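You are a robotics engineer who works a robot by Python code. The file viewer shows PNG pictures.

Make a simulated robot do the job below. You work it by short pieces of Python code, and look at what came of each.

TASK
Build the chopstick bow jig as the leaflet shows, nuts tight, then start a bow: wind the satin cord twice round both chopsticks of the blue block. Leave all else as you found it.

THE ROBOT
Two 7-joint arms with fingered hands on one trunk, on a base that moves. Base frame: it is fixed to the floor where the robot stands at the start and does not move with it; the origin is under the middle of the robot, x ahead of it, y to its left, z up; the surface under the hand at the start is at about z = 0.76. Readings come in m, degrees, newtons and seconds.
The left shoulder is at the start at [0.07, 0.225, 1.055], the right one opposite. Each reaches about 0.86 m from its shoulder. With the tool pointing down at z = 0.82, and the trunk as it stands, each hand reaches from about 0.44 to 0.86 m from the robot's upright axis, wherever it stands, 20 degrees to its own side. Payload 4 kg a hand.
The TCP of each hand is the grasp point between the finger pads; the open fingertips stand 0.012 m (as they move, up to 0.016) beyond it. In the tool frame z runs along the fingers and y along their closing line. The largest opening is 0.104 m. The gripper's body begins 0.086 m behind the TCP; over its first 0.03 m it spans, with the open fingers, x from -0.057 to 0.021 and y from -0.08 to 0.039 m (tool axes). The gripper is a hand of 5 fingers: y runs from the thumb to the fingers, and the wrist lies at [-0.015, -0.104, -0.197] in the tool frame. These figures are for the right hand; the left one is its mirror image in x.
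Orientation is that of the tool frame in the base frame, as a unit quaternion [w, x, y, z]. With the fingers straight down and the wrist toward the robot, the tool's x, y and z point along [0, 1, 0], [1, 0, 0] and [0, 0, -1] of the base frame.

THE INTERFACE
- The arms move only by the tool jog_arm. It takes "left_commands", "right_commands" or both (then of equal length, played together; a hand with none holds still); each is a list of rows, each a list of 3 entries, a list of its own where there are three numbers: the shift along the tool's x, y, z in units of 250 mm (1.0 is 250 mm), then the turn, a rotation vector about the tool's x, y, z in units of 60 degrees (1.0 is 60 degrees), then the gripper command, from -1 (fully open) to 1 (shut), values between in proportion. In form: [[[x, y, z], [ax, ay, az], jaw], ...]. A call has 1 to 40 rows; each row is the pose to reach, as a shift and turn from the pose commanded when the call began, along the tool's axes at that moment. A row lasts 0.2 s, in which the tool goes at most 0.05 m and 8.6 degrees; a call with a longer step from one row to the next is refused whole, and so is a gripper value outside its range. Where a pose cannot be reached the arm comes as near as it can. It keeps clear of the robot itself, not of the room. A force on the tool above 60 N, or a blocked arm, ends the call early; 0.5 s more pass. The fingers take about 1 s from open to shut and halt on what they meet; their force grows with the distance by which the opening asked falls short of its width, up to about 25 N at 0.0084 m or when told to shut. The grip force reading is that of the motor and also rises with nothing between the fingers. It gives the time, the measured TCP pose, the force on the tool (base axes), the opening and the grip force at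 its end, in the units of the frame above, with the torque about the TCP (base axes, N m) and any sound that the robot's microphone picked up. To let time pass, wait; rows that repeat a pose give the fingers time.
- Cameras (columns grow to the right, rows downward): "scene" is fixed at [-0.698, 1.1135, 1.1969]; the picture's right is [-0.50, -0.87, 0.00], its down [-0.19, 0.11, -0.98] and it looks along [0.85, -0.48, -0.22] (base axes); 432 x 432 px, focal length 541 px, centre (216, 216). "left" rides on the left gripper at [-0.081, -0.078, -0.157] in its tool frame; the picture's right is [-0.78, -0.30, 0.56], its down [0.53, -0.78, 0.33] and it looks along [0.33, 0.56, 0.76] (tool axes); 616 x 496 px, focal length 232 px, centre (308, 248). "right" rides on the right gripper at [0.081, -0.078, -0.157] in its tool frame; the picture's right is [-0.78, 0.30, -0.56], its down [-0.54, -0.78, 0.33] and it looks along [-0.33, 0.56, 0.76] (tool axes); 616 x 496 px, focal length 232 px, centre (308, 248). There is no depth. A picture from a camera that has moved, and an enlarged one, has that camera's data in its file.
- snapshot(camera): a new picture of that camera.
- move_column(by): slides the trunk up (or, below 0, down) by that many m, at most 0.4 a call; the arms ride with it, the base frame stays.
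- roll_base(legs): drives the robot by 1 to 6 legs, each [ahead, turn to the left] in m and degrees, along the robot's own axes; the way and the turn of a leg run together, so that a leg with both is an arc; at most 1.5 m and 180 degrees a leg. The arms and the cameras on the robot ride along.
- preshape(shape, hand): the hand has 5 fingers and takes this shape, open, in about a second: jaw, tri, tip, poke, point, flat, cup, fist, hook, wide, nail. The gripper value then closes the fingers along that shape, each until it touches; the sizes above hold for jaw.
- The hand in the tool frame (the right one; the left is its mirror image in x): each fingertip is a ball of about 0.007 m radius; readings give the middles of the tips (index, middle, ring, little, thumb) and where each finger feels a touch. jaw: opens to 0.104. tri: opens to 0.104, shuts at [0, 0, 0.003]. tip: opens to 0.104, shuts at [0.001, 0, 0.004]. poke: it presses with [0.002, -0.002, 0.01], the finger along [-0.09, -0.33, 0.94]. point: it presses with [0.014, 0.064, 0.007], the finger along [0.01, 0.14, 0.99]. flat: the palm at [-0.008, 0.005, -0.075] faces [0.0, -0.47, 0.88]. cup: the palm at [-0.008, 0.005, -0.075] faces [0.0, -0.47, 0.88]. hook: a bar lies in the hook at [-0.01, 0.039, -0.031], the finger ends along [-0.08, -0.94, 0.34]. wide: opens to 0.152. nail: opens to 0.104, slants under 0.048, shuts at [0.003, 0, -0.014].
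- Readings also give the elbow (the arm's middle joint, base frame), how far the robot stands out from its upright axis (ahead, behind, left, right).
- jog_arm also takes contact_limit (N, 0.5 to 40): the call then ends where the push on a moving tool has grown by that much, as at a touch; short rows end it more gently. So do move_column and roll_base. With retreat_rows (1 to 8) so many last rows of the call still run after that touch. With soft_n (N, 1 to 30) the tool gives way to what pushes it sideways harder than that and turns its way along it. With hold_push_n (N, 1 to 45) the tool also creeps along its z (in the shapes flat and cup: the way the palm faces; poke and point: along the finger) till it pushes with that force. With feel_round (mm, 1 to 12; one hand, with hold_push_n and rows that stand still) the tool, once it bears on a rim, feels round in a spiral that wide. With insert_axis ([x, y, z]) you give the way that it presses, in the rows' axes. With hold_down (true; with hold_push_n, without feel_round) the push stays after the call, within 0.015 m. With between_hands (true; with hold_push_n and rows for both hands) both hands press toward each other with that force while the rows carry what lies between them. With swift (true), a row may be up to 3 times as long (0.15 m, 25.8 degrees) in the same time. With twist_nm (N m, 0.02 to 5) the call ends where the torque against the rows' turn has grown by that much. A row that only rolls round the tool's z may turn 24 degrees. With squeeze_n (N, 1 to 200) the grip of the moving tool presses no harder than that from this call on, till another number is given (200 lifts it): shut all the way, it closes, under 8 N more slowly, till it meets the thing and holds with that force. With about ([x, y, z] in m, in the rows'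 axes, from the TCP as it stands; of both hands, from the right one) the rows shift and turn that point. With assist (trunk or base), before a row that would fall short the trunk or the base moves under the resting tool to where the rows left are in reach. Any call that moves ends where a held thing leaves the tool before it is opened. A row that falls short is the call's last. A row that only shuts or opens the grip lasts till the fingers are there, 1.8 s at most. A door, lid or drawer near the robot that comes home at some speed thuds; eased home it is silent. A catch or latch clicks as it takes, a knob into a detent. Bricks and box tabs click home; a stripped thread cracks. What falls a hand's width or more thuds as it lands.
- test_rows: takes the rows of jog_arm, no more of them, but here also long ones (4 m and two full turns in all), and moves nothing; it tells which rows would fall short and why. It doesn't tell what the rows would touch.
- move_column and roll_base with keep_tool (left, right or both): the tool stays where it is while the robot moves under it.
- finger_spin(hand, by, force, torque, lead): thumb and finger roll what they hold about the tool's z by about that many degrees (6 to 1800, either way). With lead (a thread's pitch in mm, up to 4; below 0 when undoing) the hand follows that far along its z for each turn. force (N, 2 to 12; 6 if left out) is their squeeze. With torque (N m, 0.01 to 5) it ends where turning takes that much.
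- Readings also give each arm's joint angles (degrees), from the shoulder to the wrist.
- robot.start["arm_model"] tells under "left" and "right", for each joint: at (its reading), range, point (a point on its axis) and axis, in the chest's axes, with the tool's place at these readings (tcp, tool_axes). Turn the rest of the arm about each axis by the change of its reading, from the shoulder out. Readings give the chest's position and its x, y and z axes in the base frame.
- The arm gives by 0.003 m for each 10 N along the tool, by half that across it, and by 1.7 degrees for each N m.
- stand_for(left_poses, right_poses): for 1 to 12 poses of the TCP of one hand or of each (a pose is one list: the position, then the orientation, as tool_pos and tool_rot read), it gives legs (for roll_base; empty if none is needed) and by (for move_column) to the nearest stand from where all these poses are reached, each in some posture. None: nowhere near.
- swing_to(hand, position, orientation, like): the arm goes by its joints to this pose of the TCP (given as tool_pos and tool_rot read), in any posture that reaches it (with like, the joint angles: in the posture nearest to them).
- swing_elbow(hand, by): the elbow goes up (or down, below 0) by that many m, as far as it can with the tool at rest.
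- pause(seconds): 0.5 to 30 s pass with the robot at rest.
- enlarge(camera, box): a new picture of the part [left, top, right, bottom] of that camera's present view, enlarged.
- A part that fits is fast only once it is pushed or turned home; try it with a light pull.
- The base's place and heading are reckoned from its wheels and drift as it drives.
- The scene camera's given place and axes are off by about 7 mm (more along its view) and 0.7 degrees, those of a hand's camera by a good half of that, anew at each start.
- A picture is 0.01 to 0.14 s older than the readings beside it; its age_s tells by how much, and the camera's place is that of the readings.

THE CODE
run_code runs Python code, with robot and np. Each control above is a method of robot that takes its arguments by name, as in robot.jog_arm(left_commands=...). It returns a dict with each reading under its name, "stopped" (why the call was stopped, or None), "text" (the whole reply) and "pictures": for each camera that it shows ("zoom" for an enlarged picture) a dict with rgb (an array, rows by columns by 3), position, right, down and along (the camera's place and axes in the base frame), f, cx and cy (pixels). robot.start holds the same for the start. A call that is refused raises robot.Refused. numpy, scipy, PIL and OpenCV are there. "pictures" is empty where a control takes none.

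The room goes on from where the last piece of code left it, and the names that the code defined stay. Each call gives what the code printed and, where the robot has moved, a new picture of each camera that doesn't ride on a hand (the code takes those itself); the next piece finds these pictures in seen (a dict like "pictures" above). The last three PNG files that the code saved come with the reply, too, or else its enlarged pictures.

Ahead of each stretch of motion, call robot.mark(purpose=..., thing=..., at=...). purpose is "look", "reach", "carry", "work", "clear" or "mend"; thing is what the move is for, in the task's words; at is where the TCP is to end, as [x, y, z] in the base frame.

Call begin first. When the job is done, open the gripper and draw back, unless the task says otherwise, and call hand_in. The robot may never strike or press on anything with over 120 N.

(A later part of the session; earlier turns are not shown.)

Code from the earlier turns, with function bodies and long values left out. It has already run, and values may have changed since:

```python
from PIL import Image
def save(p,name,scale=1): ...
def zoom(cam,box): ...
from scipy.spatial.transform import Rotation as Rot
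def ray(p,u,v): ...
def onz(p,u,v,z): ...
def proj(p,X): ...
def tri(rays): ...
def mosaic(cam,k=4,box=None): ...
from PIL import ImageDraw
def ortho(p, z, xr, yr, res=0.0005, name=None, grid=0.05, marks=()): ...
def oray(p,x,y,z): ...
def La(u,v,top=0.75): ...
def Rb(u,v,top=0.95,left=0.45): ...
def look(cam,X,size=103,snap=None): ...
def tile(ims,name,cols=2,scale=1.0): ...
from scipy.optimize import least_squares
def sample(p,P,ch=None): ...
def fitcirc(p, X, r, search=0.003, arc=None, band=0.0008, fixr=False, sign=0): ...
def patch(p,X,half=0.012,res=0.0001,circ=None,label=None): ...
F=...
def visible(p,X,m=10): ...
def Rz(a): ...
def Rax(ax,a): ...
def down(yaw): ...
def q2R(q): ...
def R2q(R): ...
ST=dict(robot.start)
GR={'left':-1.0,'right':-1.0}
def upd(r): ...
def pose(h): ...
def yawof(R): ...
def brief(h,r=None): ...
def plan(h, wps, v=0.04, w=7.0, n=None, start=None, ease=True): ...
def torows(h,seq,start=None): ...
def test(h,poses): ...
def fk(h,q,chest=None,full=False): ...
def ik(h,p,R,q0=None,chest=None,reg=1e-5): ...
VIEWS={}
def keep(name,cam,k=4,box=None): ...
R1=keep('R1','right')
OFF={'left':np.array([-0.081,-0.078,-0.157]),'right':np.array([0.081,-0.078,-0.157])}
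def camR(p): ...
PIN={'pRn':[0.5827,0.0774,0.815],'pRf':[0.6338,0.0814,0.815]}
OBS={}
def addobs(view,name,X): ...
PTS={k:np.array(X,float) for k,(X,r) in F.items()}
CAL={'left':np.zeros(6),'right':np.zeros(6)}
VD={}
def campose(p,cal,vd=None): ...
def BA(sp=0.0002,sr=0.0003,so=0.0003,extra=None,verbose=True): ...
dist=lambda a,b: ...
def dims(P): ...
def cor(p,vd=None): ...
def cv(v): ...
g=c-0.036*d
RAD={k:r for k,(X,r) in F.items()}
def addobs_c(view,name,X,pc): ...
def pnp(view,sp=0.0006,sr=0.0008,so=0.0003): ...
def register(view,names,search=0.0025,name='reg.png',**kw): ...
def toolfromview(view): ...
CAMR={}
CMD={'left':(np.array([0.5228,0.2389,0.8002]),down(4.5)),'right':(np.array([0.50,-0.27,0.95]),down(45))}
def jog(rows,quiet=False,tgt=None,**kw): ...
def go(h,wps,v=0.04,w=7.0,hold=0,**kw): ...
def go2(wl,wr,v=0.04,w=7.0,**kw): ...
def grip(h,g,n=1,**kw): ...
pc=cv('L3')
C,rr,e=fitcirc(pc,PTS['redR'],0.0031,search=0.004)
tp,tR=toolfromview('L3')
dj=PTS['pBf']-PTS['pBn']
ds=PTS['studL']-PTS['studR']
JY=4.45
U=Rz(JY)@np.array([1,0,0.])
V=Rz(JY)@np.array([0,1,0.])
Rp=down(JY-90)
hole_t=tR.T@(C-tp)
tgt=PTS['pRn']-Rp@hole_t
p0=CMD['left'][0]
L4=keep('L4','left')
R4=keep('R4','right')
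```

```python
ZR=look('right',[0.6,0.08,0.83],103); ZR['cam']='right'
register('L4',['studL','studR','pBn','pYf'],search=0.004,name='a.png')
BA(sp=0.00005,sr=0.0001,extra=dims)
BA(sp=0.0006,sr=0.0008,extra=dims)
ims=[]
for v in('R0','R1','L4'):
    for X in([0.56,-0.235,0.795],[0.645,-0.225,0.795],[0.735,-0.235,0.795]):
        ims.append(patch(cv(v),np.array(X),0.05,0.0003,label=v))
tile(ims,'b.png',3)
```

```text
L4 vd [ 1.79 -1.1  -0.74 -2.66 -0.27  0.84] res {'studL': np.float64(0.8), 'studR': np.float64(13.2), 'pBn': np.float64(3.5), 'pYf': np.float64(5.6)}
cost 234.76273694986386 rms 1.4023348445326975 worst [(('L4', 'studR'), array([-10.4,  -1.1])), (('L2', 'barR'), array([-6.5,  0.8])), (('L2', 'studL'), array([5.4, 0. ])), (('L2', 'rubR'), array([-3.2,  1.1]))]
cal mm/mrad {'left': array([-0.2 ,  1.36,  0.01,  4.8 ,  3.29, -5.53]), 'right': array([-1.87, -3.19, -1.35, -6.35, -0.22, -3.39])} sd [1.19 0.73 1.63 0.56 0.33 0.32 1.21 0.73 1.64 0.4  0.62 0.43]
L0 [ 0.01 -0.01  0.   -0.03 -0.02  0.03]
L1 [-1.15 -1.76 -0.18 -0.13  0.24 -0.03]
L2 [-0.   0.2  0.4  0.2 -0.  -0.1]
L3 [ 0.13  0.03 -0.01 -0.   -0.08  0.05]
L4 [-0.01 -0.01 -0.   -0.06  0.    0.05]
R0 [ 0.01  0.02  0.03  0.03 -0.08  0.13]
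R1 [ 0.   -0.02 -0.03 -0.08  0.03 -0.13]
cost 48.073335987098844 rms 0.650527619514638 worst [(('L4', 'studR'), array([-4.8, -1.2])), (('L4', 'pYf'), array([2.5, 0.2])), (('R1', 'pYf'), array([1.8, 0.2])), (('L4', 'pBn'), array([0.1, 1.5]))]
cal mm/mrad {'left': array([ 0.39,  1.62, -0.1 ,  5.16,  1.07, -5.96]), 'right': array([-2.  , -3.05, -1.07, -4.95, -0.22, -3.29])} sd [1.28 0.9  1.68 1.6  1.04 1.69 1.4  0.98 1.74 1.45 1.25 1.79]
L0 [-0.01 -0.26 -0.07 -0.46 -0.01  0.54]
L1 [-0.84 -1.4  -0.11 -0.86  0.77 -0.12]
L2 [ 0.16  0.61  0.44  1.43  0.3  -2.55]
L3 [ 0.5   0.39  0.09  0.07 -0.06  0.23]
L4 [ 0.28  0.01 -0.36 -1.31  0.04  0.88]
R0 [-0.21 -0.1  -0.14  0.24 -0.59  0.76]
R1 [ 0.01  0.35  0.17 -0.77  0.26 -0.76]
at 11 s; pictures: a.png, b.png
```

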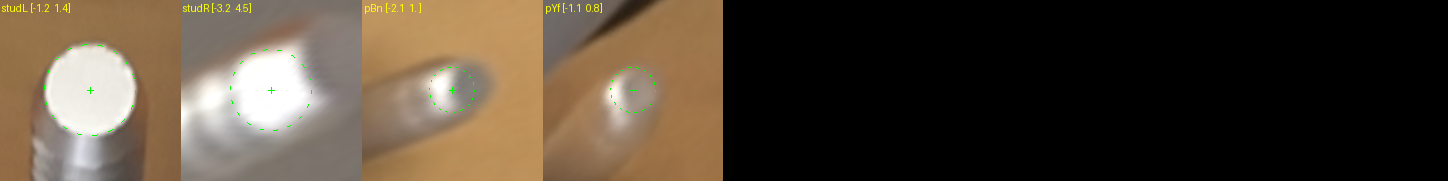

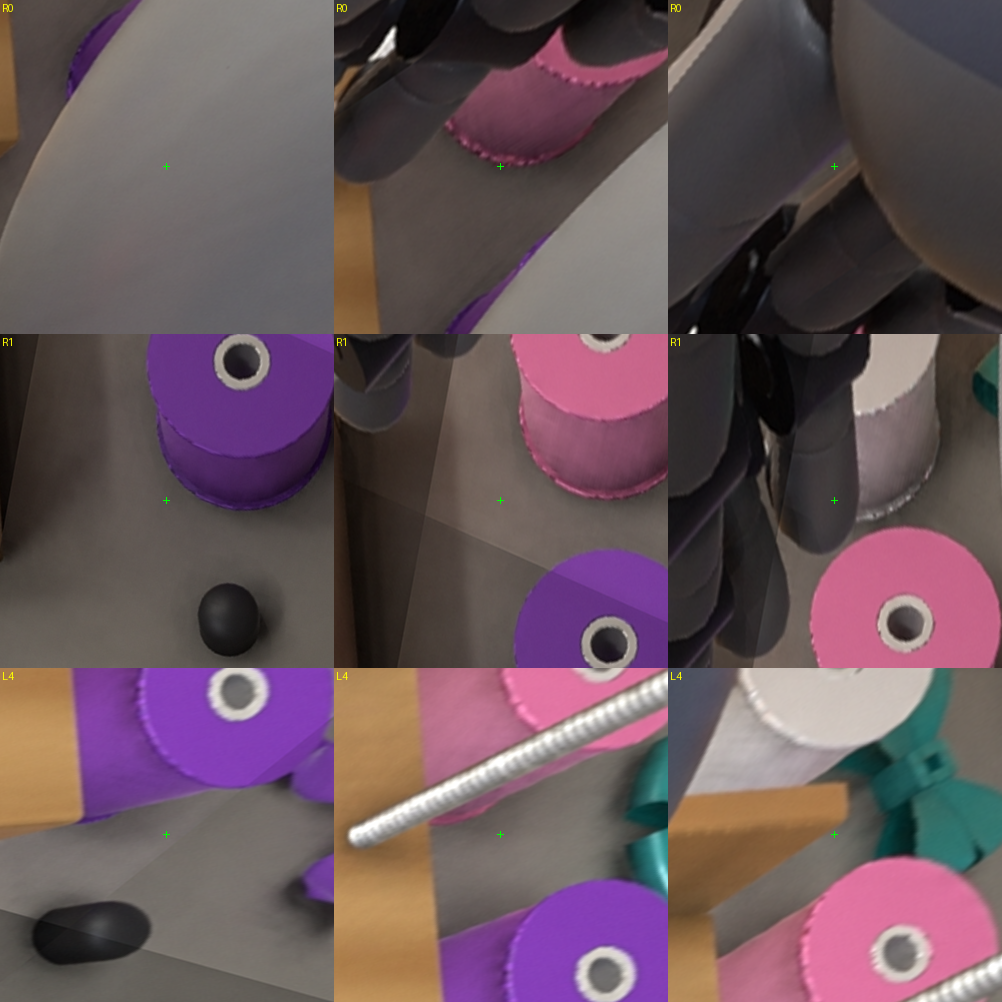

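```python
def shiftobs(view,k,dx,dy):
    pc=cv(view); d=camR(pc)@np.r_[OBS[(view,k)],1]; X=pc['position']+d*(PTS[k][2]-pc['position'][2])/d[2]; addobs_c(view,k,X+np.array([dx,dy,0]),pc)
del OBS[('L4','studR')]
shiftobs('L4','pBn',0.00013,-0.0012); shiftobs('L4','pYf',0,-0.00025)
PTS['spV']=np.array([0.602,-0.2575,0.795]); PTS['spP']=np.array([0.698,-0.256,0.795]); RAD['spV']=RAD['spP']=0.0083
for v in('R1','L4'):
    for k in('spV','spP'):
        pc=cv(v); C,rr,e=fitcirc(pc,PTS[k],0.0083,search=0.004,sign=-1); addobs_c(v,k,C,pc); print(v,k,C,rr,e)
BA(sp=0.0006,sr=0.0008,extra=dims)
for k,v in PTS.items(): print(k,v)
ZL=zoom('left',[270,230,373,313+0]); ZL['cam']='left'; save(ZL,'a.png',2)
ZL2=zoom('left',[200,310,303,393]); ZL2['cam']='left'; save(ZL2,'b.png',2)
```

```text
R1 spV [ 0.602  -0.2574  0.795 ] 0.008306322732164318 5.109896724853329e-05
R1 spP [ 0.6985 -0.256   0.795 ] 0.008219312022137137 7.524009749095093e-05
L4 spV [ 0.6029 -0.2563  0.795 ] 0.008703150532642942 0.00017639129877419692
L4 spP [ 0.6995 -0.2549  0.795 ] 0.008348875953453974 0.000189927174783301
cost 26.244421968427993 rms 0.3552956664259557 worst [(('R1', 'pYf'), array([ 1.1, -0.1])), (('L4', 'pYf'), array([ 1. , -0.8])), (('L0', 'pRn'), array([-1. , -0.2])), (('R0', 'pYf'), array([-0.1, -1. ]))]
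cal mm/mrad {'left': array([ 0.29,  1.41, -0.03,  2.65,  1.39, -4.46]), 'right': array([-2.02, -3.24, -1.06, -5.66, -1.71, -2.94])} sd [1.28 0.89 1.67 1.53 0.98 1.67 1.39 0.98 1.73 1.42 1.21 1.75]
L0 [ 0.13 -0.49  0.32 -0.21 -0.48  0.7 ]
L1 [-0.83 -1.3  -0.2  -0.84  0.3  -0.13]
L2 [ 0.08  0.74  0.52  1.36  0.21 -2.34]
L3 [ 0.39  0.53  0.19 -0.04 -0.12  0.45]
L4 [ 0.23 -0.   -1.11  0.01  0.17  0.43]
R0 [-0.14 -0.04 -0.22 -0.09 -0.3   0.82]
R1 [ 0.01  0.26  0.25 -0.29  0.36 -0.82]
blueR [0.5739 0.2884 0.7809]
blueL [0.5665 0.3781 0.7809]
redL [0.5202 0.3033 0.7809]
redR [0.524  0.2534 0.7809]
yelL [0.5438 0.5352 0.7809]
yelR [0.527  0.4672 0.7809]
nutL [0.6705 0.3047 0.7857]
nutR [0.675  0.2449 0.7856]
washL [0.7445 0.3235 0.7801]
washR [0.7482 0.2736 0.7801]
rubR [0.4667 0.2411 0.7824]
barR [0.4148 0.237  0.7904]
barL [0.3922 0.5323 0.7904]
studL [0.6075 0.1424 0.8646]
studR [ 0.6297 -0.1527  0.8646]
pRn [0.5798 0.0802 0.8203]
pRf [0.6297 0.0841 0.8204]
pYn [0.5756 0.0037 0.8203]
pYf [0.6454 0.009  0.8203]
pBn [ 0.5723 -0.0868  0.8203]
pBf [ 0.6621 -0.08    0.8204]
spV [ 0.6033 -0.2571  0.7921]
spP [ 0.7003 -0.2558  0.7922]
at 11 s; pictures: a.png, b.png
```

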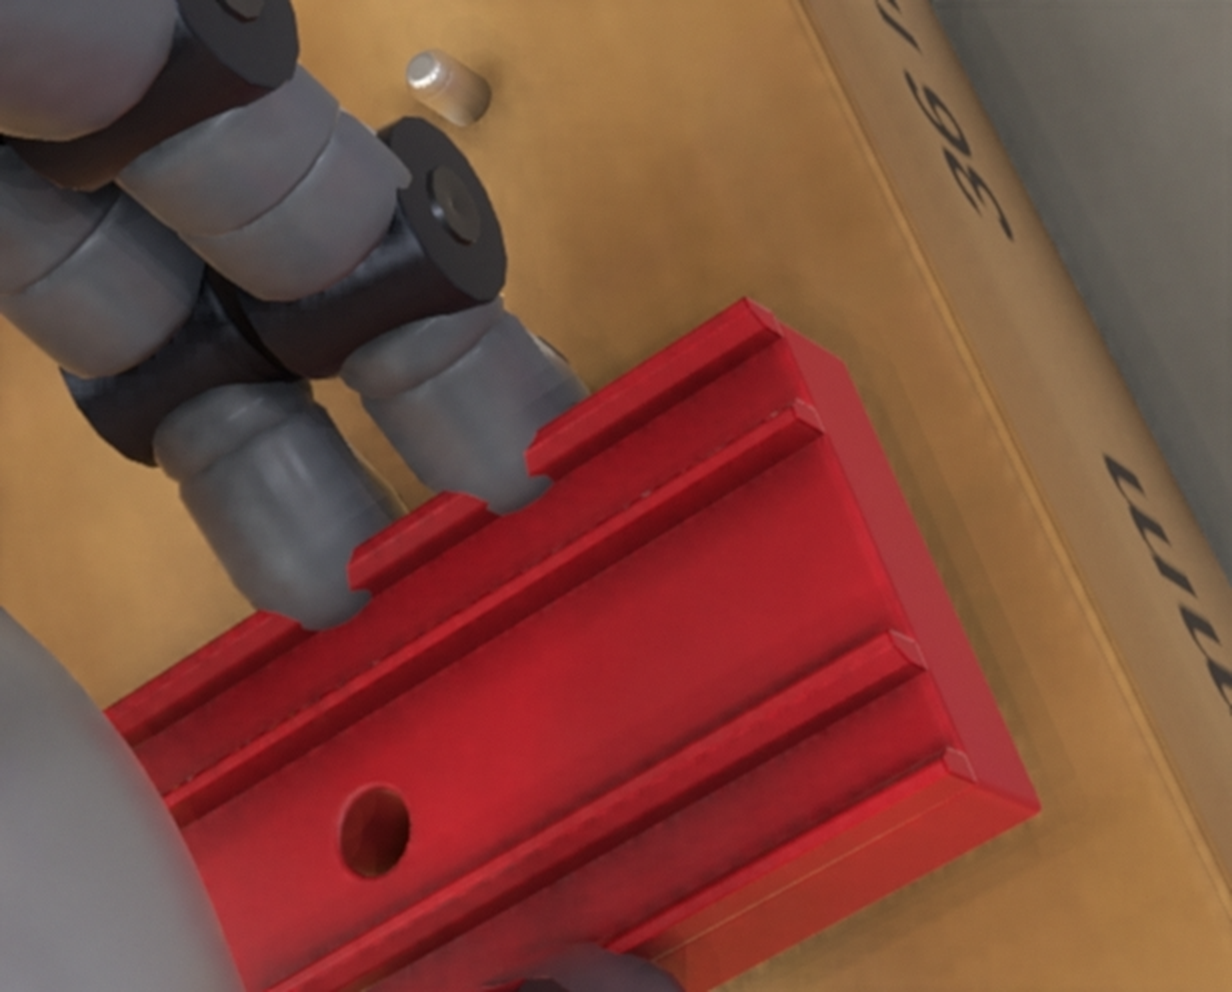

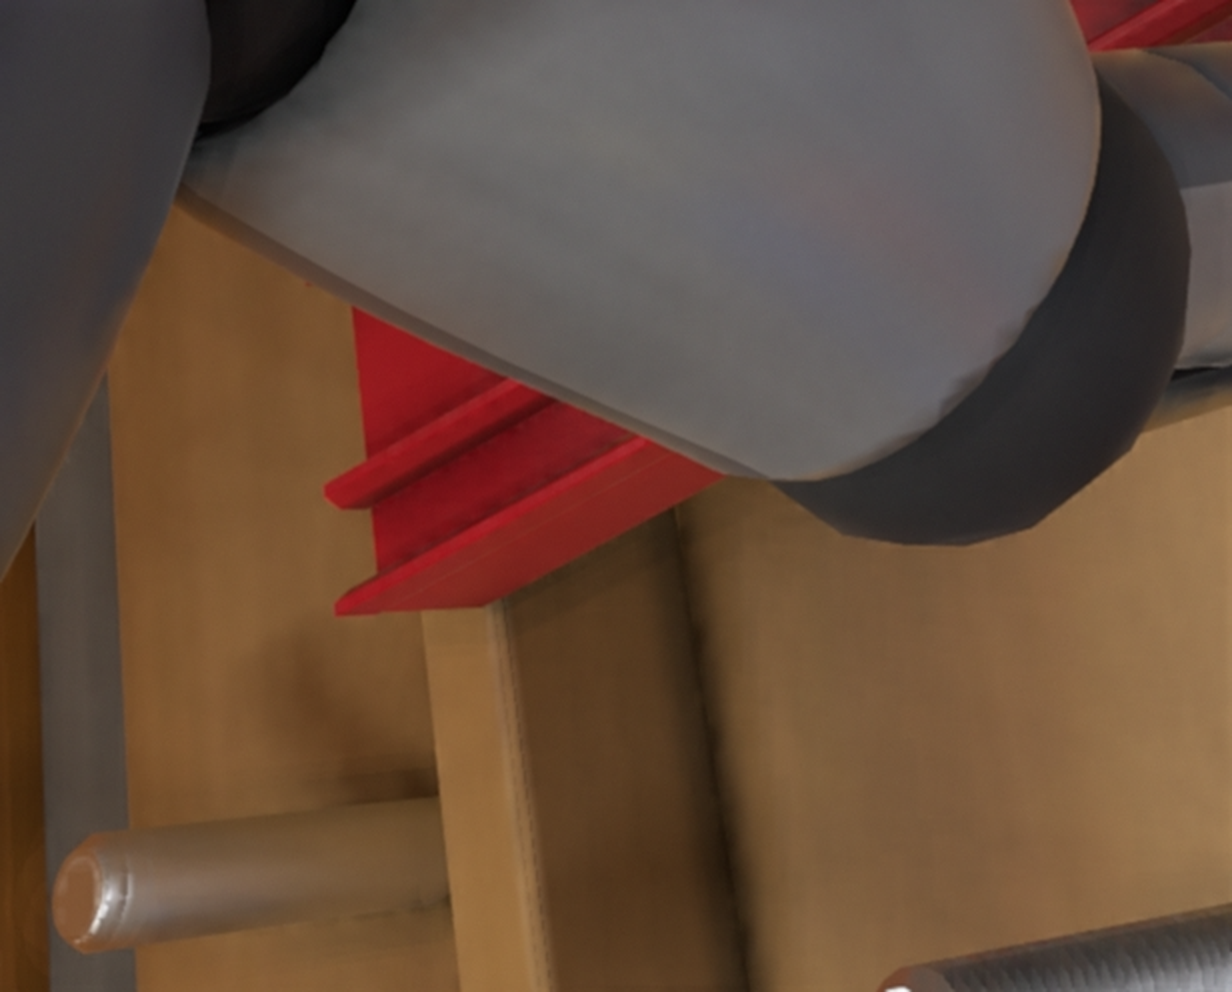

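```python
def zc(z,view): 
    z['cam']=VIEWS[view]['cam']; return cor(z,VD.get(view))
def fitblock(obs,c0,dims0,freedims=True,yaw0=None):
    # obs: (pic,(u,v),(sa,sb,level)) level: 'b' bottom,'t' top,'r' rib,'h' hole (sa = offset in m)
    def pt(spec,x):
        sa,sb,lv=spec; L,W,T,H=x[6:10]
        loc=np.array([sa,0,0]) if lv=='h' else np.array([sa*L,sb*W,{'b':-T,'t':0,'r':H}[lv]])
        return x[:3]+Rz(JY if yaw0 is None else yaw0)@Rot.from_rotvec(x[3:6]).as_matrix()@loc
    def f(x):
        res=[]
        for p,uv,spec in obs:
            X=pt(spec,x); res+=list((proj(p,X)-np.array(uv))/p['f']/0.0006)
        return np.r_[res,(x[6:10]-dims0)/(0.002 if freedims else 0.0001),x[3:6]/0.1]
    s=least_squares(f,np.r_[c0,0,0,0,dims0],x_scale=0.001,loss='soft_l1',f_scale=2); x=s.x
    print('centre',x[:3],'rot(deg, about u,v,z)',np.round(np.degrees(x[3:6]),2),'dims',x[6:],'res',np.round(np.linalg.norm(s.fun[:2*len(obs)].reshape(-1,2),axis=1),1))
    return x,lambda spec:pt(spec,x)
zl,zl2,zr=zc(ZL,'L4'),zc(ZL2,'L4'),zc(ZR,'R1')
h2=lambda u,v:(u/2,v/2)
print('pYn check',proj(zl,PTS['pYn'])*2, 'R pYn',proj(zr,PTS['pYn'])*2)
obs=[(zl,h2(1041,808),(-1,1,'b')),(zl,h2(843,359),(-1,-1,'b')),(zl,h2(975,781),(-1,1,'t')),(zl,h2(748,296),(-1,-1,'r')),(zl,h2(375,832),(-0.025,0,'h')),
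(zl2,h2(485,607),(1,1,'b')),(zl2,h2(335,614),(1,1,'r')),
(zr,h2(297,495),(-1,-1,'b')),(zr,h2(1117,658),(1,-1,'b')),(zr,h2(199,260),(-1,1,'b')),(zr,h2(1163,588),(1,-1,'r')),(zr,h2(224,161),(-1,1,'r')),(zr,h2(1152,607),(1,-1,'t'))]
x,P=fitblock(obs,[0.605,0.082,0.845],np.array([0.0675,0.018,0.012,0.004]))
for s,k in((-0.025,'pRn'),(0.025,'pRf')): print(k,(P((s,0,'h'))-PTS[k])*1000)
print(toolfromview('L4')[0],CMD['left'][0])
```

```text
pYn check [421.131   68.5721] R pYn [617.6706 975.1894]
centre [0.6076 0.0806 0.8448] rot(deg, about u,v,z) [-0.18  1.08 -0.19] dims [0.0671 0.0177 0.0101 0.004 ] res [1.1 1.2 0.4 3.2 1.5 3.6 0.8 4.4 3.  3.7 3.7 1.9 4.9]
pRn [ 2.9276 -1.4595 24.9312]
pRf [ 2.8638 -1.6496 23.9855]
[0.5718 0.0749 0.8478] [0.57  0.075 0.845]
at 11 s; pictures: none, as the robot has not moved
```

```python
print(R1['position'],R4['position'],R1['along'],R4['along'])
VD['R4']=VD['R1'].copy()
register('R4',['pYn','pYf','pBn','pBf','studR','spV','spP','rubR'],name='a.png')
zr=zc(ZR,'R4')
obs=[(zl,h2(1041,808),(-1,1,'b')),(zl,h2(843,359),(-1,-1,'b')),(zl,h2(975,781),(-1,1,'t')),(zl,h2(375,832),(-0.025,0,'h')),
(zl2,h2(485,607),(1,1,'b')),
(zr,h2(297,495),(-1,-1,'b')),(zr,h2(1117,658),(1,-1,'b')),(zr,h2(199,260),(-1,1,'b')),(zr,h2(1152,607),(1,-1,'t'))]
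x,P=fitblock(obs,[0.605,0.082,0.845],np.array([0.0675,0.018,0.011,0.004]))
for s,k in((-0.025,'pRn'),(0.025,'pRf')): print(k,(P((s,0,'h'))-PTS[k])*1000)
def overlay(p,segs,name=None,scale=2,pts=()):
    im=Image.fromarray(p['rgb']).resize((int(p['rgb'].shape[1]*scale),int(p['rgb'].shape[0]*scale)),Image.LANCZOS); d=ImageDraw.Draw(im)
    for a,b in segs:
        n=max(2,int(np.linalg.norm(np.array(a)-b)/0.002))
        for t in np.linspace(0,1,n):
            u,v=proj(p,np.array(a)*(1-t)+np.array(b)*t)*scale; d.ellipse([u-1,v-1,u+1,v+1],fill=(0,255,0))
    for X in pts:
        u,v=proj(p,X)*scale; d.line([u-6,v,u+6,v],fill=(0,255,255)); d.line([u,v-6,u,v+6],fill=(0,255,255))
    if name: im.save(name)
    return im
def blocksegs(P):
    S=[]
    for lv in'btr':
        c=[P((a,b,lv)) for a,b in((-1,-1),(-1,1),(1,1),(1,-1))]; S+=[(c[i],c[(i+1)%4]) for i in range(4)]
    return S
overlay(zr,blocksegs(P),'b.png',pts=[PTS['pRn']-[0,0,0.009],PTS['pRf']-[0,0,0.009],PTS['pYn'],P((0.025,0,'h'))]); overlay(zl,blocksegs(P),'c.png',pts=[P((-0.025,0,'h'))]);
```

```text
[ 0.3858 -0.2687  1.1059] [ 0.3866 -0.2681  1.108 ] [ 0.6291  0.1593 -0.7608] [ 0.6285  0.1571 -0.7617]
R4 vd [-0.14  0.52 -1.01 -0.35 -0.44 -0.61] res {'pYn': np.float64(0.2), 'pYf': np.float64(1.8), 'pBn': np.float64(0.2), 'pBf': np.float64(1.9), 'studR': np.float64(1.1), 'spV': np.float64(0.4), 'spP': np.float64(0.5), 'rubR': np.float64(1.5)}
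centre [0.6078 0.0805 0.8443] rot(deg, about u,v,z) [-0.24  1.05 -0.08] dims [0.0671 0.0177 0.0102 0.004 ] res [0.9 1.6 0.5 0.7 1.3 1.8 1.  2.1 2.6]
pRn [ 3.1451 -1.609  24.4259]
pRf [ 3.0747 -1.7063 23.5019]
at 11 s; pictures: a.png, b.png, c.png
```

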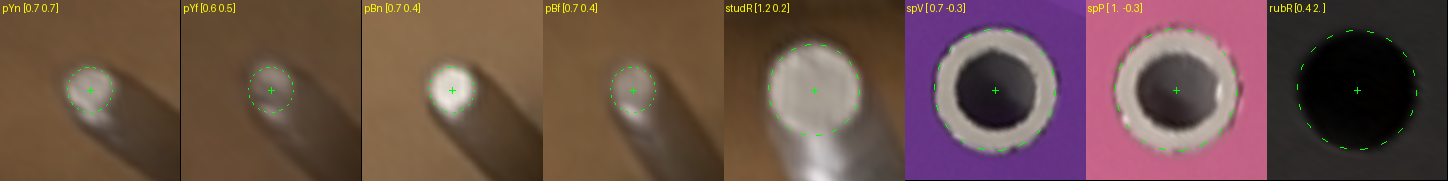

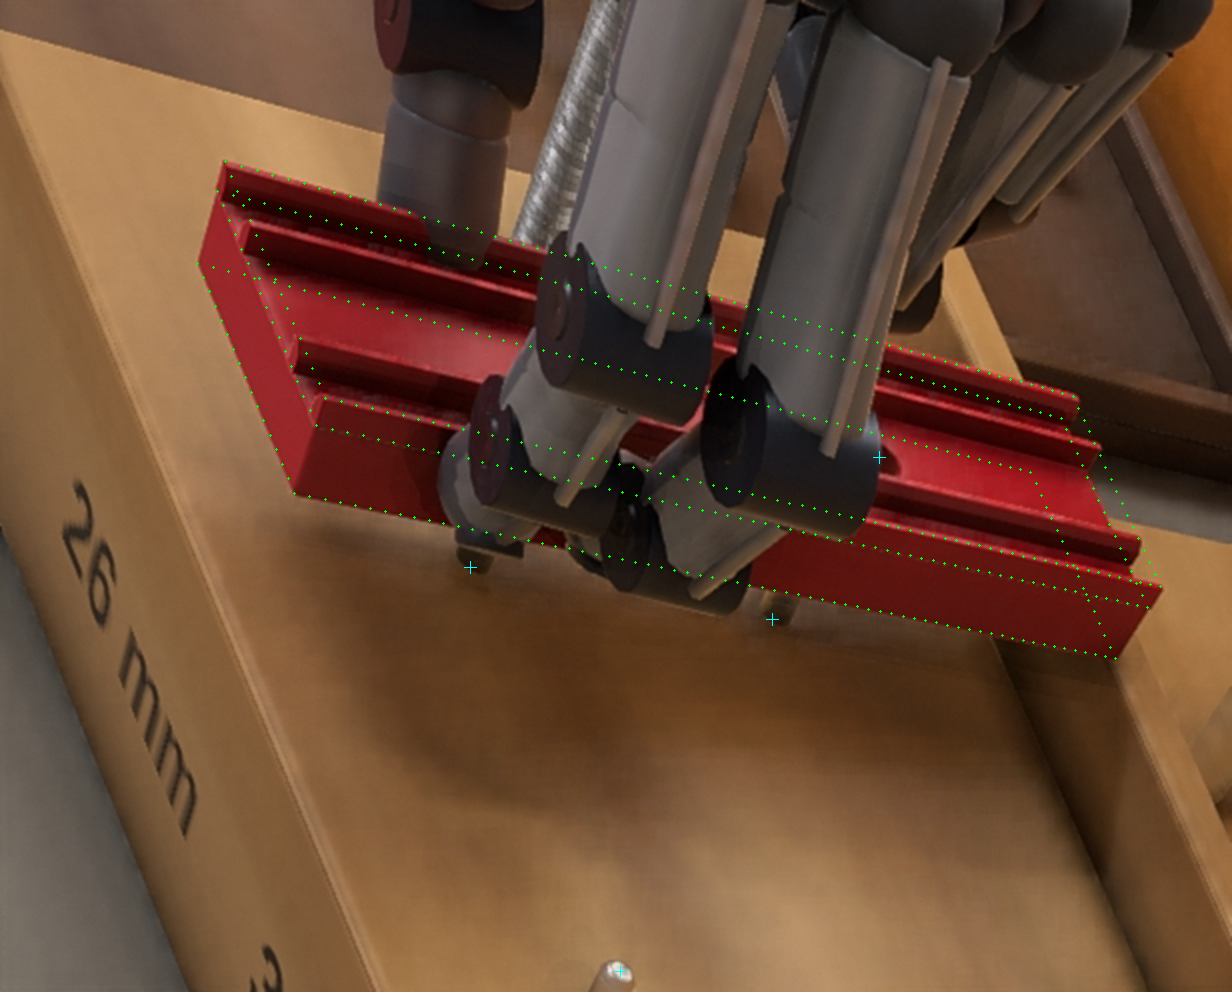

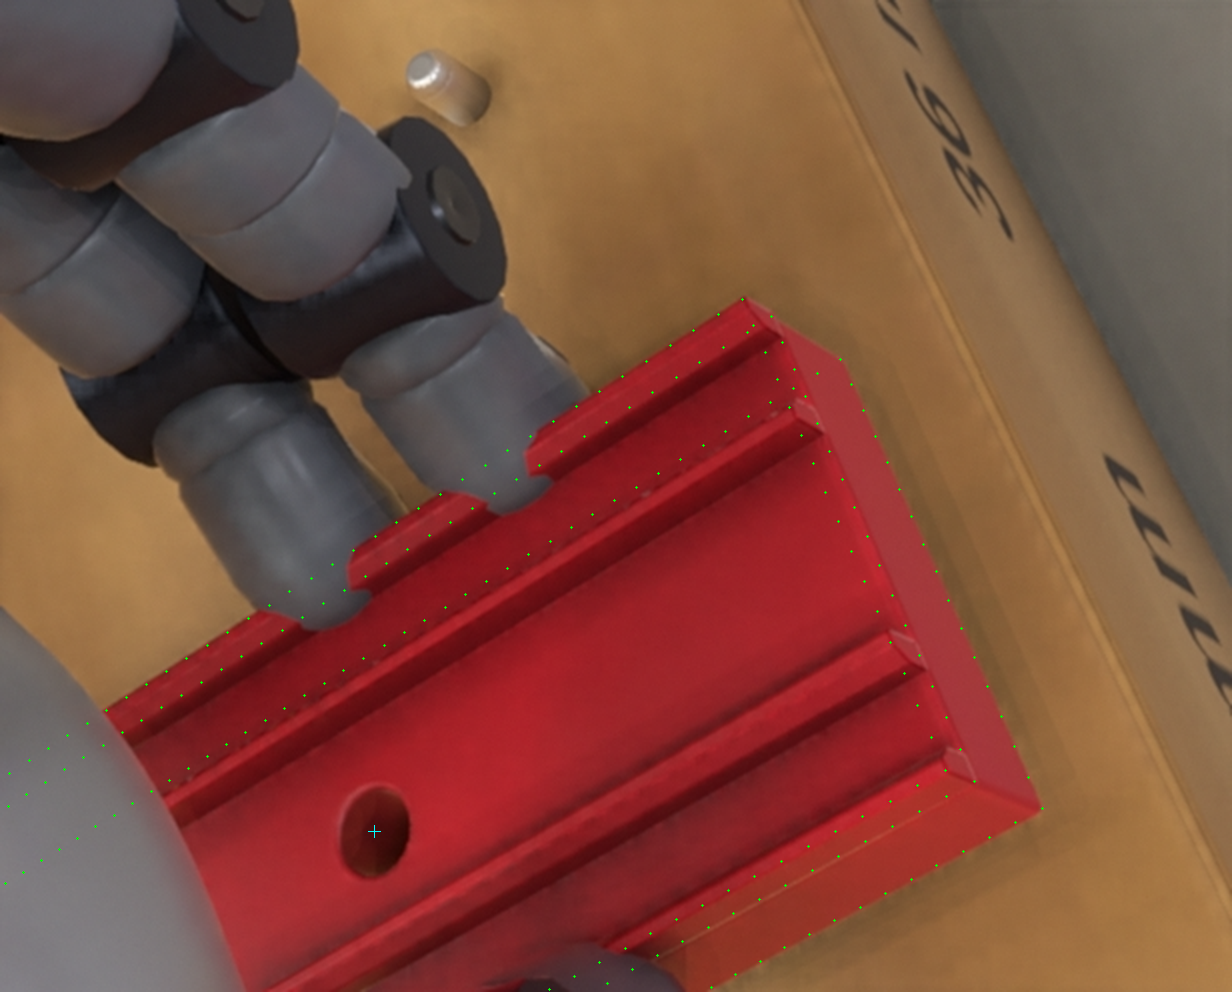

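```python
def incam(view,X): pc=cv(view); return camR(pc).T@(np.array(X)-pc['position'])
def fromcam(view,Xc): pc=cv(view); return pc['position']+camR(pc)@Xc
HELD=[incam('L4',P((s,0,'h'))) for s in(-0.025,0.025)]
def rel(h,d,rot=None,g=None,v=0.006,**kw):
    p,R=CMD[h]; return go(h,[(p+np.array(d),R if rot is None else rot@R,g,v)],**kw)
r=rel('left',[-0.0022,0.0016,-0.009],Rax(V,-1.0),hold=1)
keep('L5','left'); register('L5',['studL','pBn','pYn','pYf','spV','spP'],name='a.png')
for Xc,k in zip(HELD,('pRn','pRf')): print(k,(fromcam('L5',Xc)-PTS[k])*1000)
```

```text
t=11.9 left: pos [0.5689 0.0763 0.8398] yaw -85.19 z [ 0.0181 -0.0012 -0.9998] F [-0.6, -0.1, 0.2] T [-0.01, -0.03, -0.02] w 0.0282 g 19.5 stop None
    left_touch: [[-0.0098, 0.0151, 0.004], [0.0074, 0.0159, 0.0033], -, -, [-0.0005, -0.0198, 0.0028]] | left joints allow a turn about the tool's z of: [120.0, -110.0]
    meas-cmd mm [ 1.1 -0.3  3.8] deg [-0.16 -0.04  0.36]
(496, 616, 3) 927.3 1232.0 992.0
L5 vd [ 0.11 -0.09  2.08  1.45  0.61 -0.46] res {'studL': np.float64(1.0), 'pBn': np.float64(3.2), 'pYn': np.float64(0.8), 'pYf': np.float64(3.1), 'spV': np.float64(3.7), 'spP': np.float64(3.0)}
pRn [ 0.2731 -0.1077 16.7467]
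pRf [ 0.2105 -0.2    16.5744]
at 12 s; pictures: scene, a.png
```

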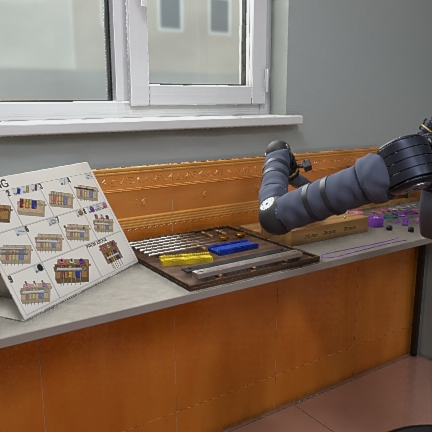

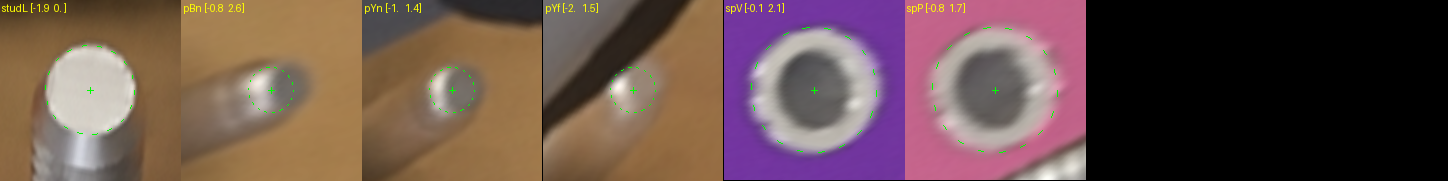

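```python
z0=pose('left')[0][2]
r=rel('left',[-0.0002,-0.0001,-0.0175],v=0.003,contact_limit=5)
print('sunk',z0-pose('left')[0][2])
save(look('right',[0.6,0.08,0.82],103),'b.png',2)
```

```text
t=13.4 left: pos [0.57   0.0752 0.8312] yaw -85.07 z [ 0.016   0.0007 -0.9999] F [-0.7, 0.5, 0.7] T [0.01, -0.06, 0.01] w 0.0278 g 20.1 stop stopped in row 5 (left hand): the force on the tool changed by as much as was asked; the commanded pose now lies on the row's line, as far along as the tool got
    left_touch: [[-0.0082, 0.0163, 0.0041], [0.0097, 0.0152, 0.003], -, -, [0.0, -0.0202, 0.003]] | left joints allow a turn about the tool's z of: [120.0, -110.0] | stopped in row 5 (left hand): the force on the tool changed by as much as was asked; the commanded pose now lies on the row's line, as far along as the tool got
    meas-cmd mm [0. 0. 0.] deg [0. 0. 0.]
sunk 0.008599999999999941
at 13 s; pictures: scene, b.png
```

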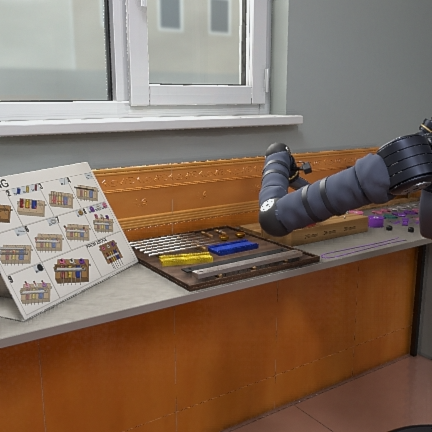

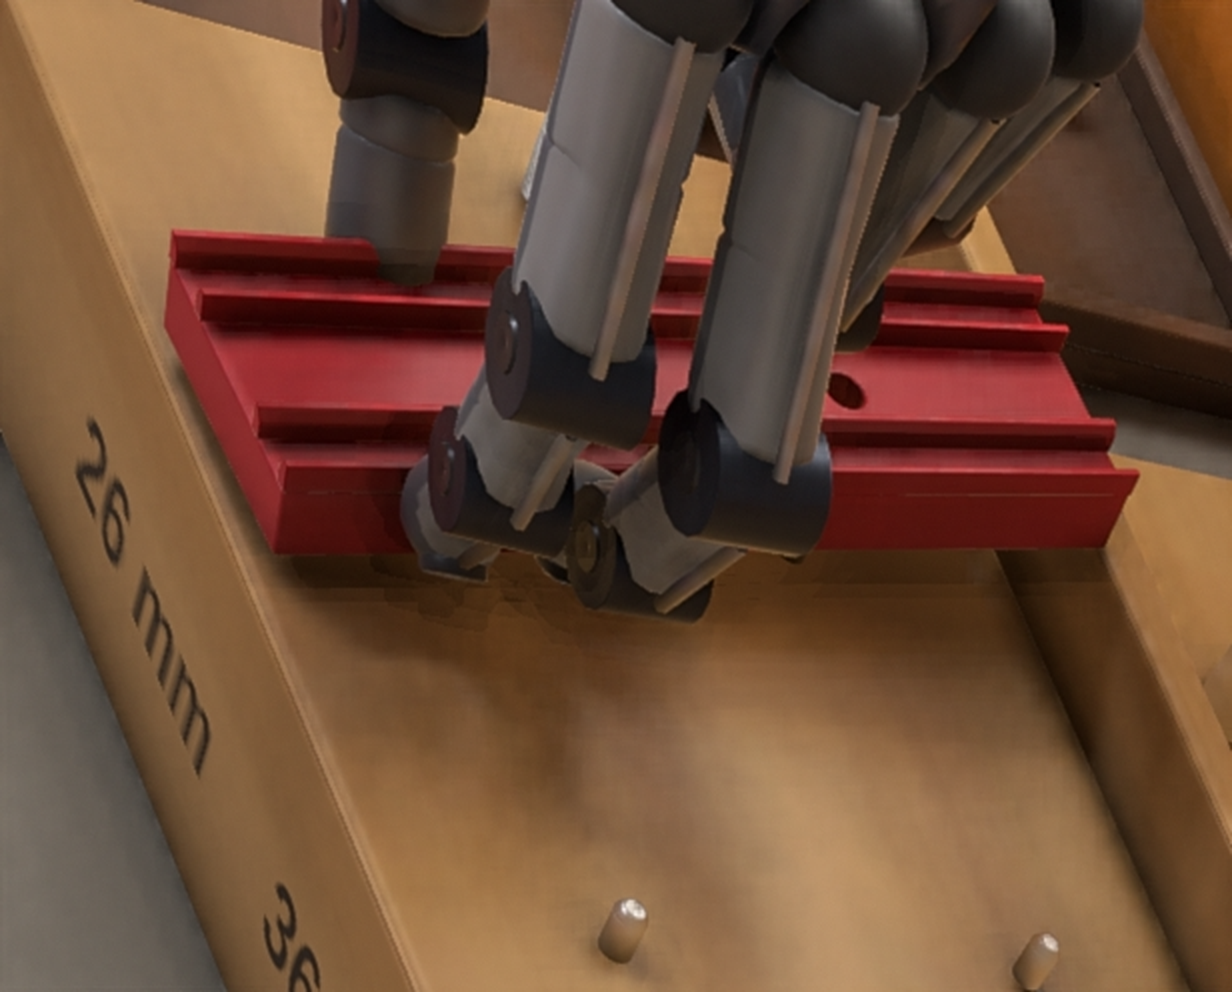

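```python
ZR=look('right',[0.6,0.08,0.82],103)
keep('R6','right'); VD['R6']=VD['R4'].copy(); register('R6',['pYn','pBn','studR','spV','spP','rubR'],name='reg.png')
keep('L6','left')
ZL=zoom('left',[270,230,373,313]); save(ZL,'a.png',2)
ZL2=zoom('left',[200,330,303,413]); save(ZL2,'b.png',2)
pc=cv('L6'); tile([patch(pc,PTS[k],0.006,0.00005,label=k) for k in('studL','pBn','pYn','pYf')],'c.png',4)
```

```text
(496, 616, 3) 927.3 1232.0 992.0
R6 vd [ 1.06  0.18 -1.95 -0.04 -0.06 -0.17] res {'pYn': np.float64(0.3), 'pBn': np.float64(0.4), 'studR': np.float64(0.5), 'spV': np.float64(0.9), 'spP': np.float64(0.3), 'rubR': np.float64(0.3)}
(496, 616, 3) 927.3 1232.0 992.0
at 13 s; pictures: a.png, b.png, c.png
```

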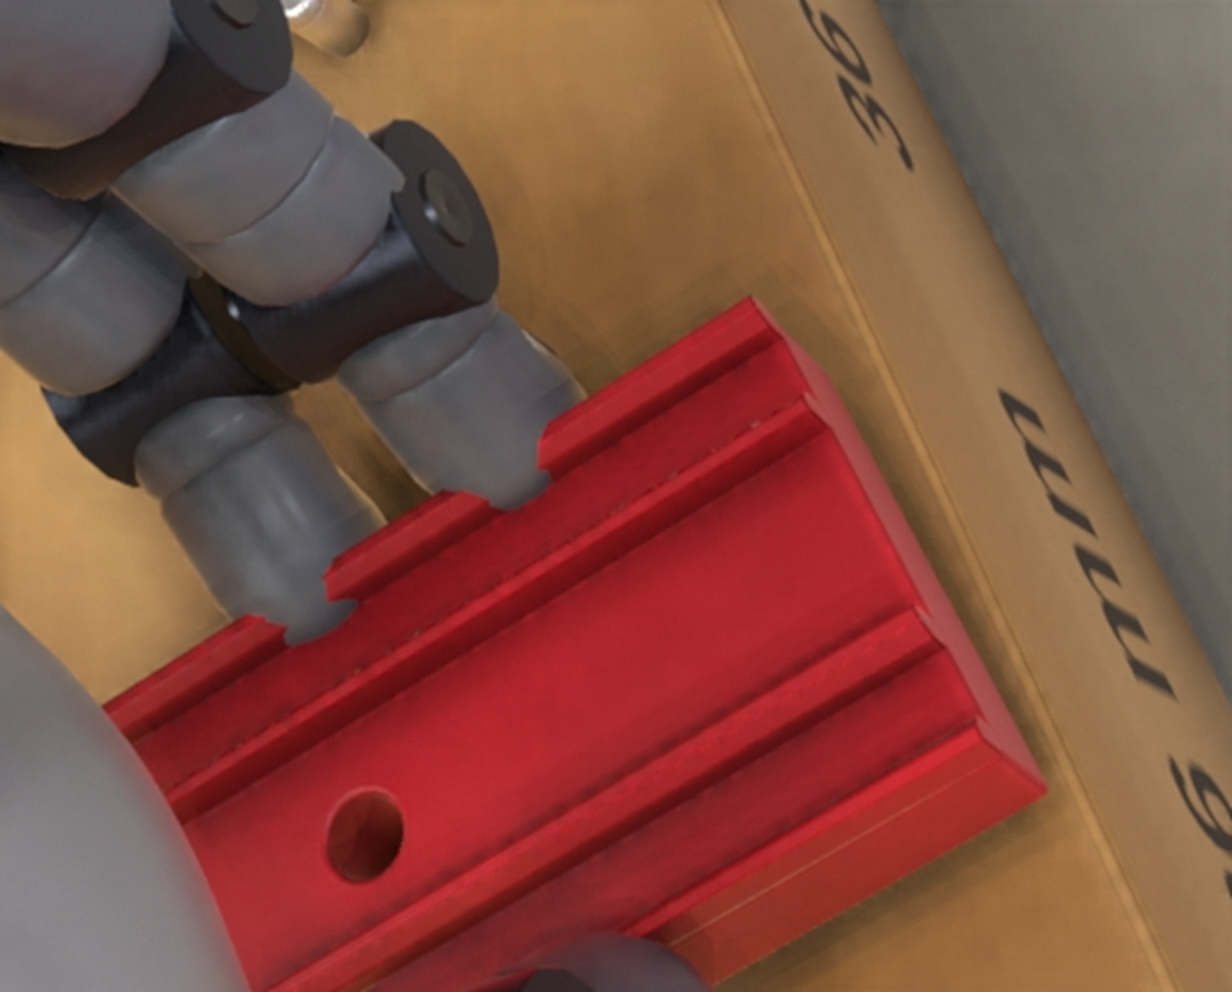

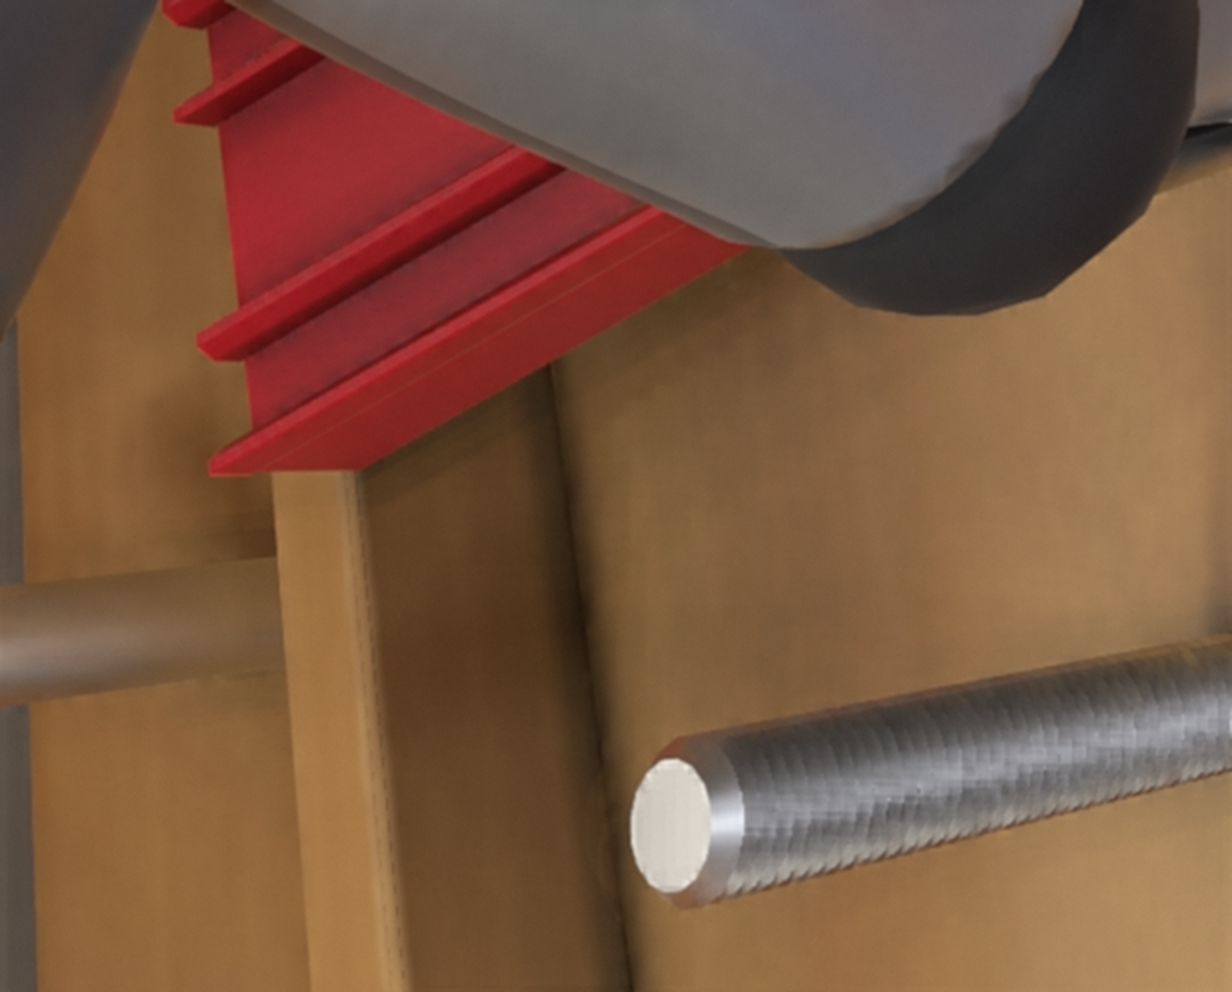

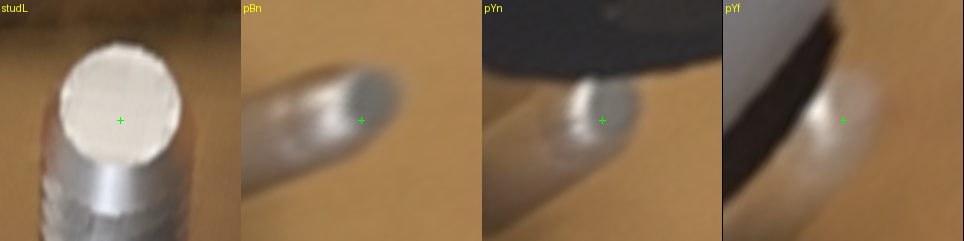

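```python
def manual(view,d,res=0.00005,c=120):
    pc=cv(view)
    for k,(a,b) in d.items(): addobs_c(view,k,PTS[k]+np.array([-(b-c)*res,-(a-c)*res,0]),pc)
    pnp(view)
manual('L6',{'studL':(120,105),'pBn':(131,99),'pYn':(128,104),'pYf':(131,98)})
zl,zl2,zr=zc(ZL,'L6'),zc(ZL2,'L6'),zc(ZR,'R6')
obs=[(zl,h2(1047,792),(-1,1,'b')),(zl,h2(365,836),(-0.025,0,'h')),(zl2,h2(362,470),(1,1,'b')),(zl2,h2(209,475),(1,1,'r')),(zl,h2(752,294),(-1,-1,'r')),
(zr,h2(274,553),(-1,-1,'b')),(zr,h2(1105,546),(1,-1,'b')),(zr,h2(164,324),(-1,1,'b')),(zr,h2(1131,492),(1,-1,'t')),(zr,h2(846,390),(0.025,0,'h'))]
BD=np.array([0.0671,0.0177,0.0102,0.004])
x,P=fitblock(obs,[0.605,0.082,0.835],BD)
J0=(PTS['studL']+PTS['studR'])/2; J0[2]=0
def J(X): X=np.array(X)-J0; return np.array([X@U,X@V,X[2]])
def W(u,v,z): return J0+u*U+v*V+np.array([0,0,z])
for k in('pRn','pRf','pYn','pYf','pBn','pBf','studL','studR'): print(k,J(PTS[k]))
for s in[(-1,1,'b'),(-1,-1,'b'),(1,1,'b'),(1,-1,'b'),(-0.025,0,'h'),(0.025,0,'h')]: print(s,J(P(s)))
# wall: bottom line & top front edge rays at several heights
for z in(0.811,0.812,0.813): print('wall foot',z,J(onz(zl2,*h2(632,980),z)),J(onz(zr,*h2(1165,960),z)))
for z in(0.831,0.832,0.833,0.834): print('wall top',z,J(onz(zl2,*h2(408,980),z)),J(onz(zr,*h2(1232,820),z)))
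print(J(toolfromview('L6')[0]),J(pose('left')[0]))
```

```text
L6 vd [-0.36  0.05 -0.22  0.62  0.72 -0.94] res {'studL': np.float64(0.6), 'pBn': np.float64(1.7), 'pYn': np.float64(0.5), 'pYf': np.float64(1.9)}
centre [0.6046 0.0849 0.8347] rot(deg, about u,v,z) [ 0.05 -7.31  3.79] dims [0.0673 0.0178 0.0104 0.0043] res [2.3 0.7 1.7 0.7 2.8 0.5 0.4 1.2 1.2 1.3]
pRn [-0.0321  0.0881  0.8203]
pRf [0.018  0.0881 0.8204]
pYn [-0.0422  0.0122  0.8203]
pYf [0.0278 0.0121 0.8203]
pBn [-0.0525 -0.0778  0.8203]
pBf [ 0.0376 -0.078   0.8204]
studL [0.0004 0.148  0.8646]
studR [-0.0004 -0.148   0.8646]
(-1, 1, 'b') [-0.0733  0.1042  0.8158]
(-1, -1, 'b') [-0.071   0.0687  0.8159]
(1, 1, 'b') [0.0598 0.1131 0.8329]
(1, -1, 'b') [0.0621 0.0776 0.833 ]
(-0.025, 0, 'h') [-0.0317  0.0892  0.8315]
(0.025, 0, 'h') [0.0178 0.0925 0.8379]
wall foot 0.811 [0.0618 0.1495 0.811 ] [0.0592 0.0185 0.811 ]
wall foot 0.812 [0.0607 0.1495 0.812 ] [0.0582 0.0176 0.812 ]
wall foot 0.813 [0.0597 0.1496 0.813 ] [0.0571 0.0168 0.813 ]
wall top 0.831 [0.0621 0.1458 0.831 ] [0.0653 0.0288 0.831 ]
wall top 0.832 [0.0609 0.146  0.832 ] [0.0642 0.0278 0.832 ]
wall top 0.833 [0.0597 0.1461 0.833 ] [0.063  0.0268 0.833 ]
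wall top 0.834 [0.0585 0.1462 0.834 ] [0.0619 0.0259 0.834 ]
[-0.0429  0.0857  0.8326] [-0.0422  0.0839  0.8312]
at 13 s; pictures: none, as the robot has not moved
```

```python
def gofrom(h,start,wps,v=0.04,w=7.0,hold=0,**kw):
    seq=plan(h,wps,v,w,start=start); seq+=[seq[-1]]*hold
    return jog({h:torows(h,seq,start)},**kw)
def carry_to(tool,obj,tgt):
    # tool,obj,tgt: (pos,R); gives the tool pose that brings obj to tgt
    D=tgt[1]@obj[1].T; return tgt[0]+D@(tool[0]-obj[0]), D@tool[1]
RJ=Rz(JY)
tool=toolfromview('L6'); obj=(x[:3],RJ@Rot.from_rotvec(x[3:6]).as_matrix())
a=carry_to(tool,obj,(W(-0.0115,0.0885,0.8365),RJ@Rax([0,1,0],-6.5)))
b=carry_to(tool,obj,(W(-0.0095,0.0881,0.8338),RJ))
robot.mark(purpose='mend',thing='red block',at=b[0].tolist())
r=gofrom('left',tool,[(*a,None,0.003),(*b,None,0.003)],w=2.5,hold=1)
def rview(name,prev,names):
    keep(name,'right'); VD[name]=np.zeros(6); register(name,names,name='reg.png',search=0.003)
rview('R7','R6',['pYn','pBn','studR','spV','spP','rubR'])
ZR=look('right',[0.6,0.08,0.82],103); save(ZR,'a.png',2)
keep('L7','left')
ZL=zoom('left',[200,230,400,391]); save(ZL,'b.png',2)
pc=cv('L7'); tile([patch(pc,PTS[k],0.006,0.00005,label=k) for k in('studL','pBn','pYn','pYf')],'c.png',4)
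```

```text
t=14.9 left: pos [0.5656 0.076  0.8361] yaw -89.07 z [-0.1018 -0.0068 -0.9948] F [-0.2, -1.2, -0.6] T [0.01, -0.04, 0.02] w 0.0275 g 20.3 stop None
    left_touch: [[-0.0086, 0.0157, 0.004], [0.0095, 0.015, 0.0032], -, -, [0.0009, -0.0198, 0.0036]] | left joints allow a turn about the tool's z of: [60.0, -230.0]
    meas-cmd mm [-1.6  1.4  1.2] deg [-0.   -0.53 -0.21]
(496, 616, 3) 927.3 1232.0 992.0
R7 vd [ 0.77  0.35 -1.39 -0.18 -0.05 -0.16] res {'pYn': np.float64(0.9), 'pBn': np.float64(0.3), 'studR': np.float64(0.5), 'spV': np.float64(0.1), 'spP': np.float64(0.4), 'rubR': np.float64(0.6)}
(496, 616, 3) 927.3 1232.0 992.0
at 15 s; pictures: scene, a.png, b.png, c.png
```

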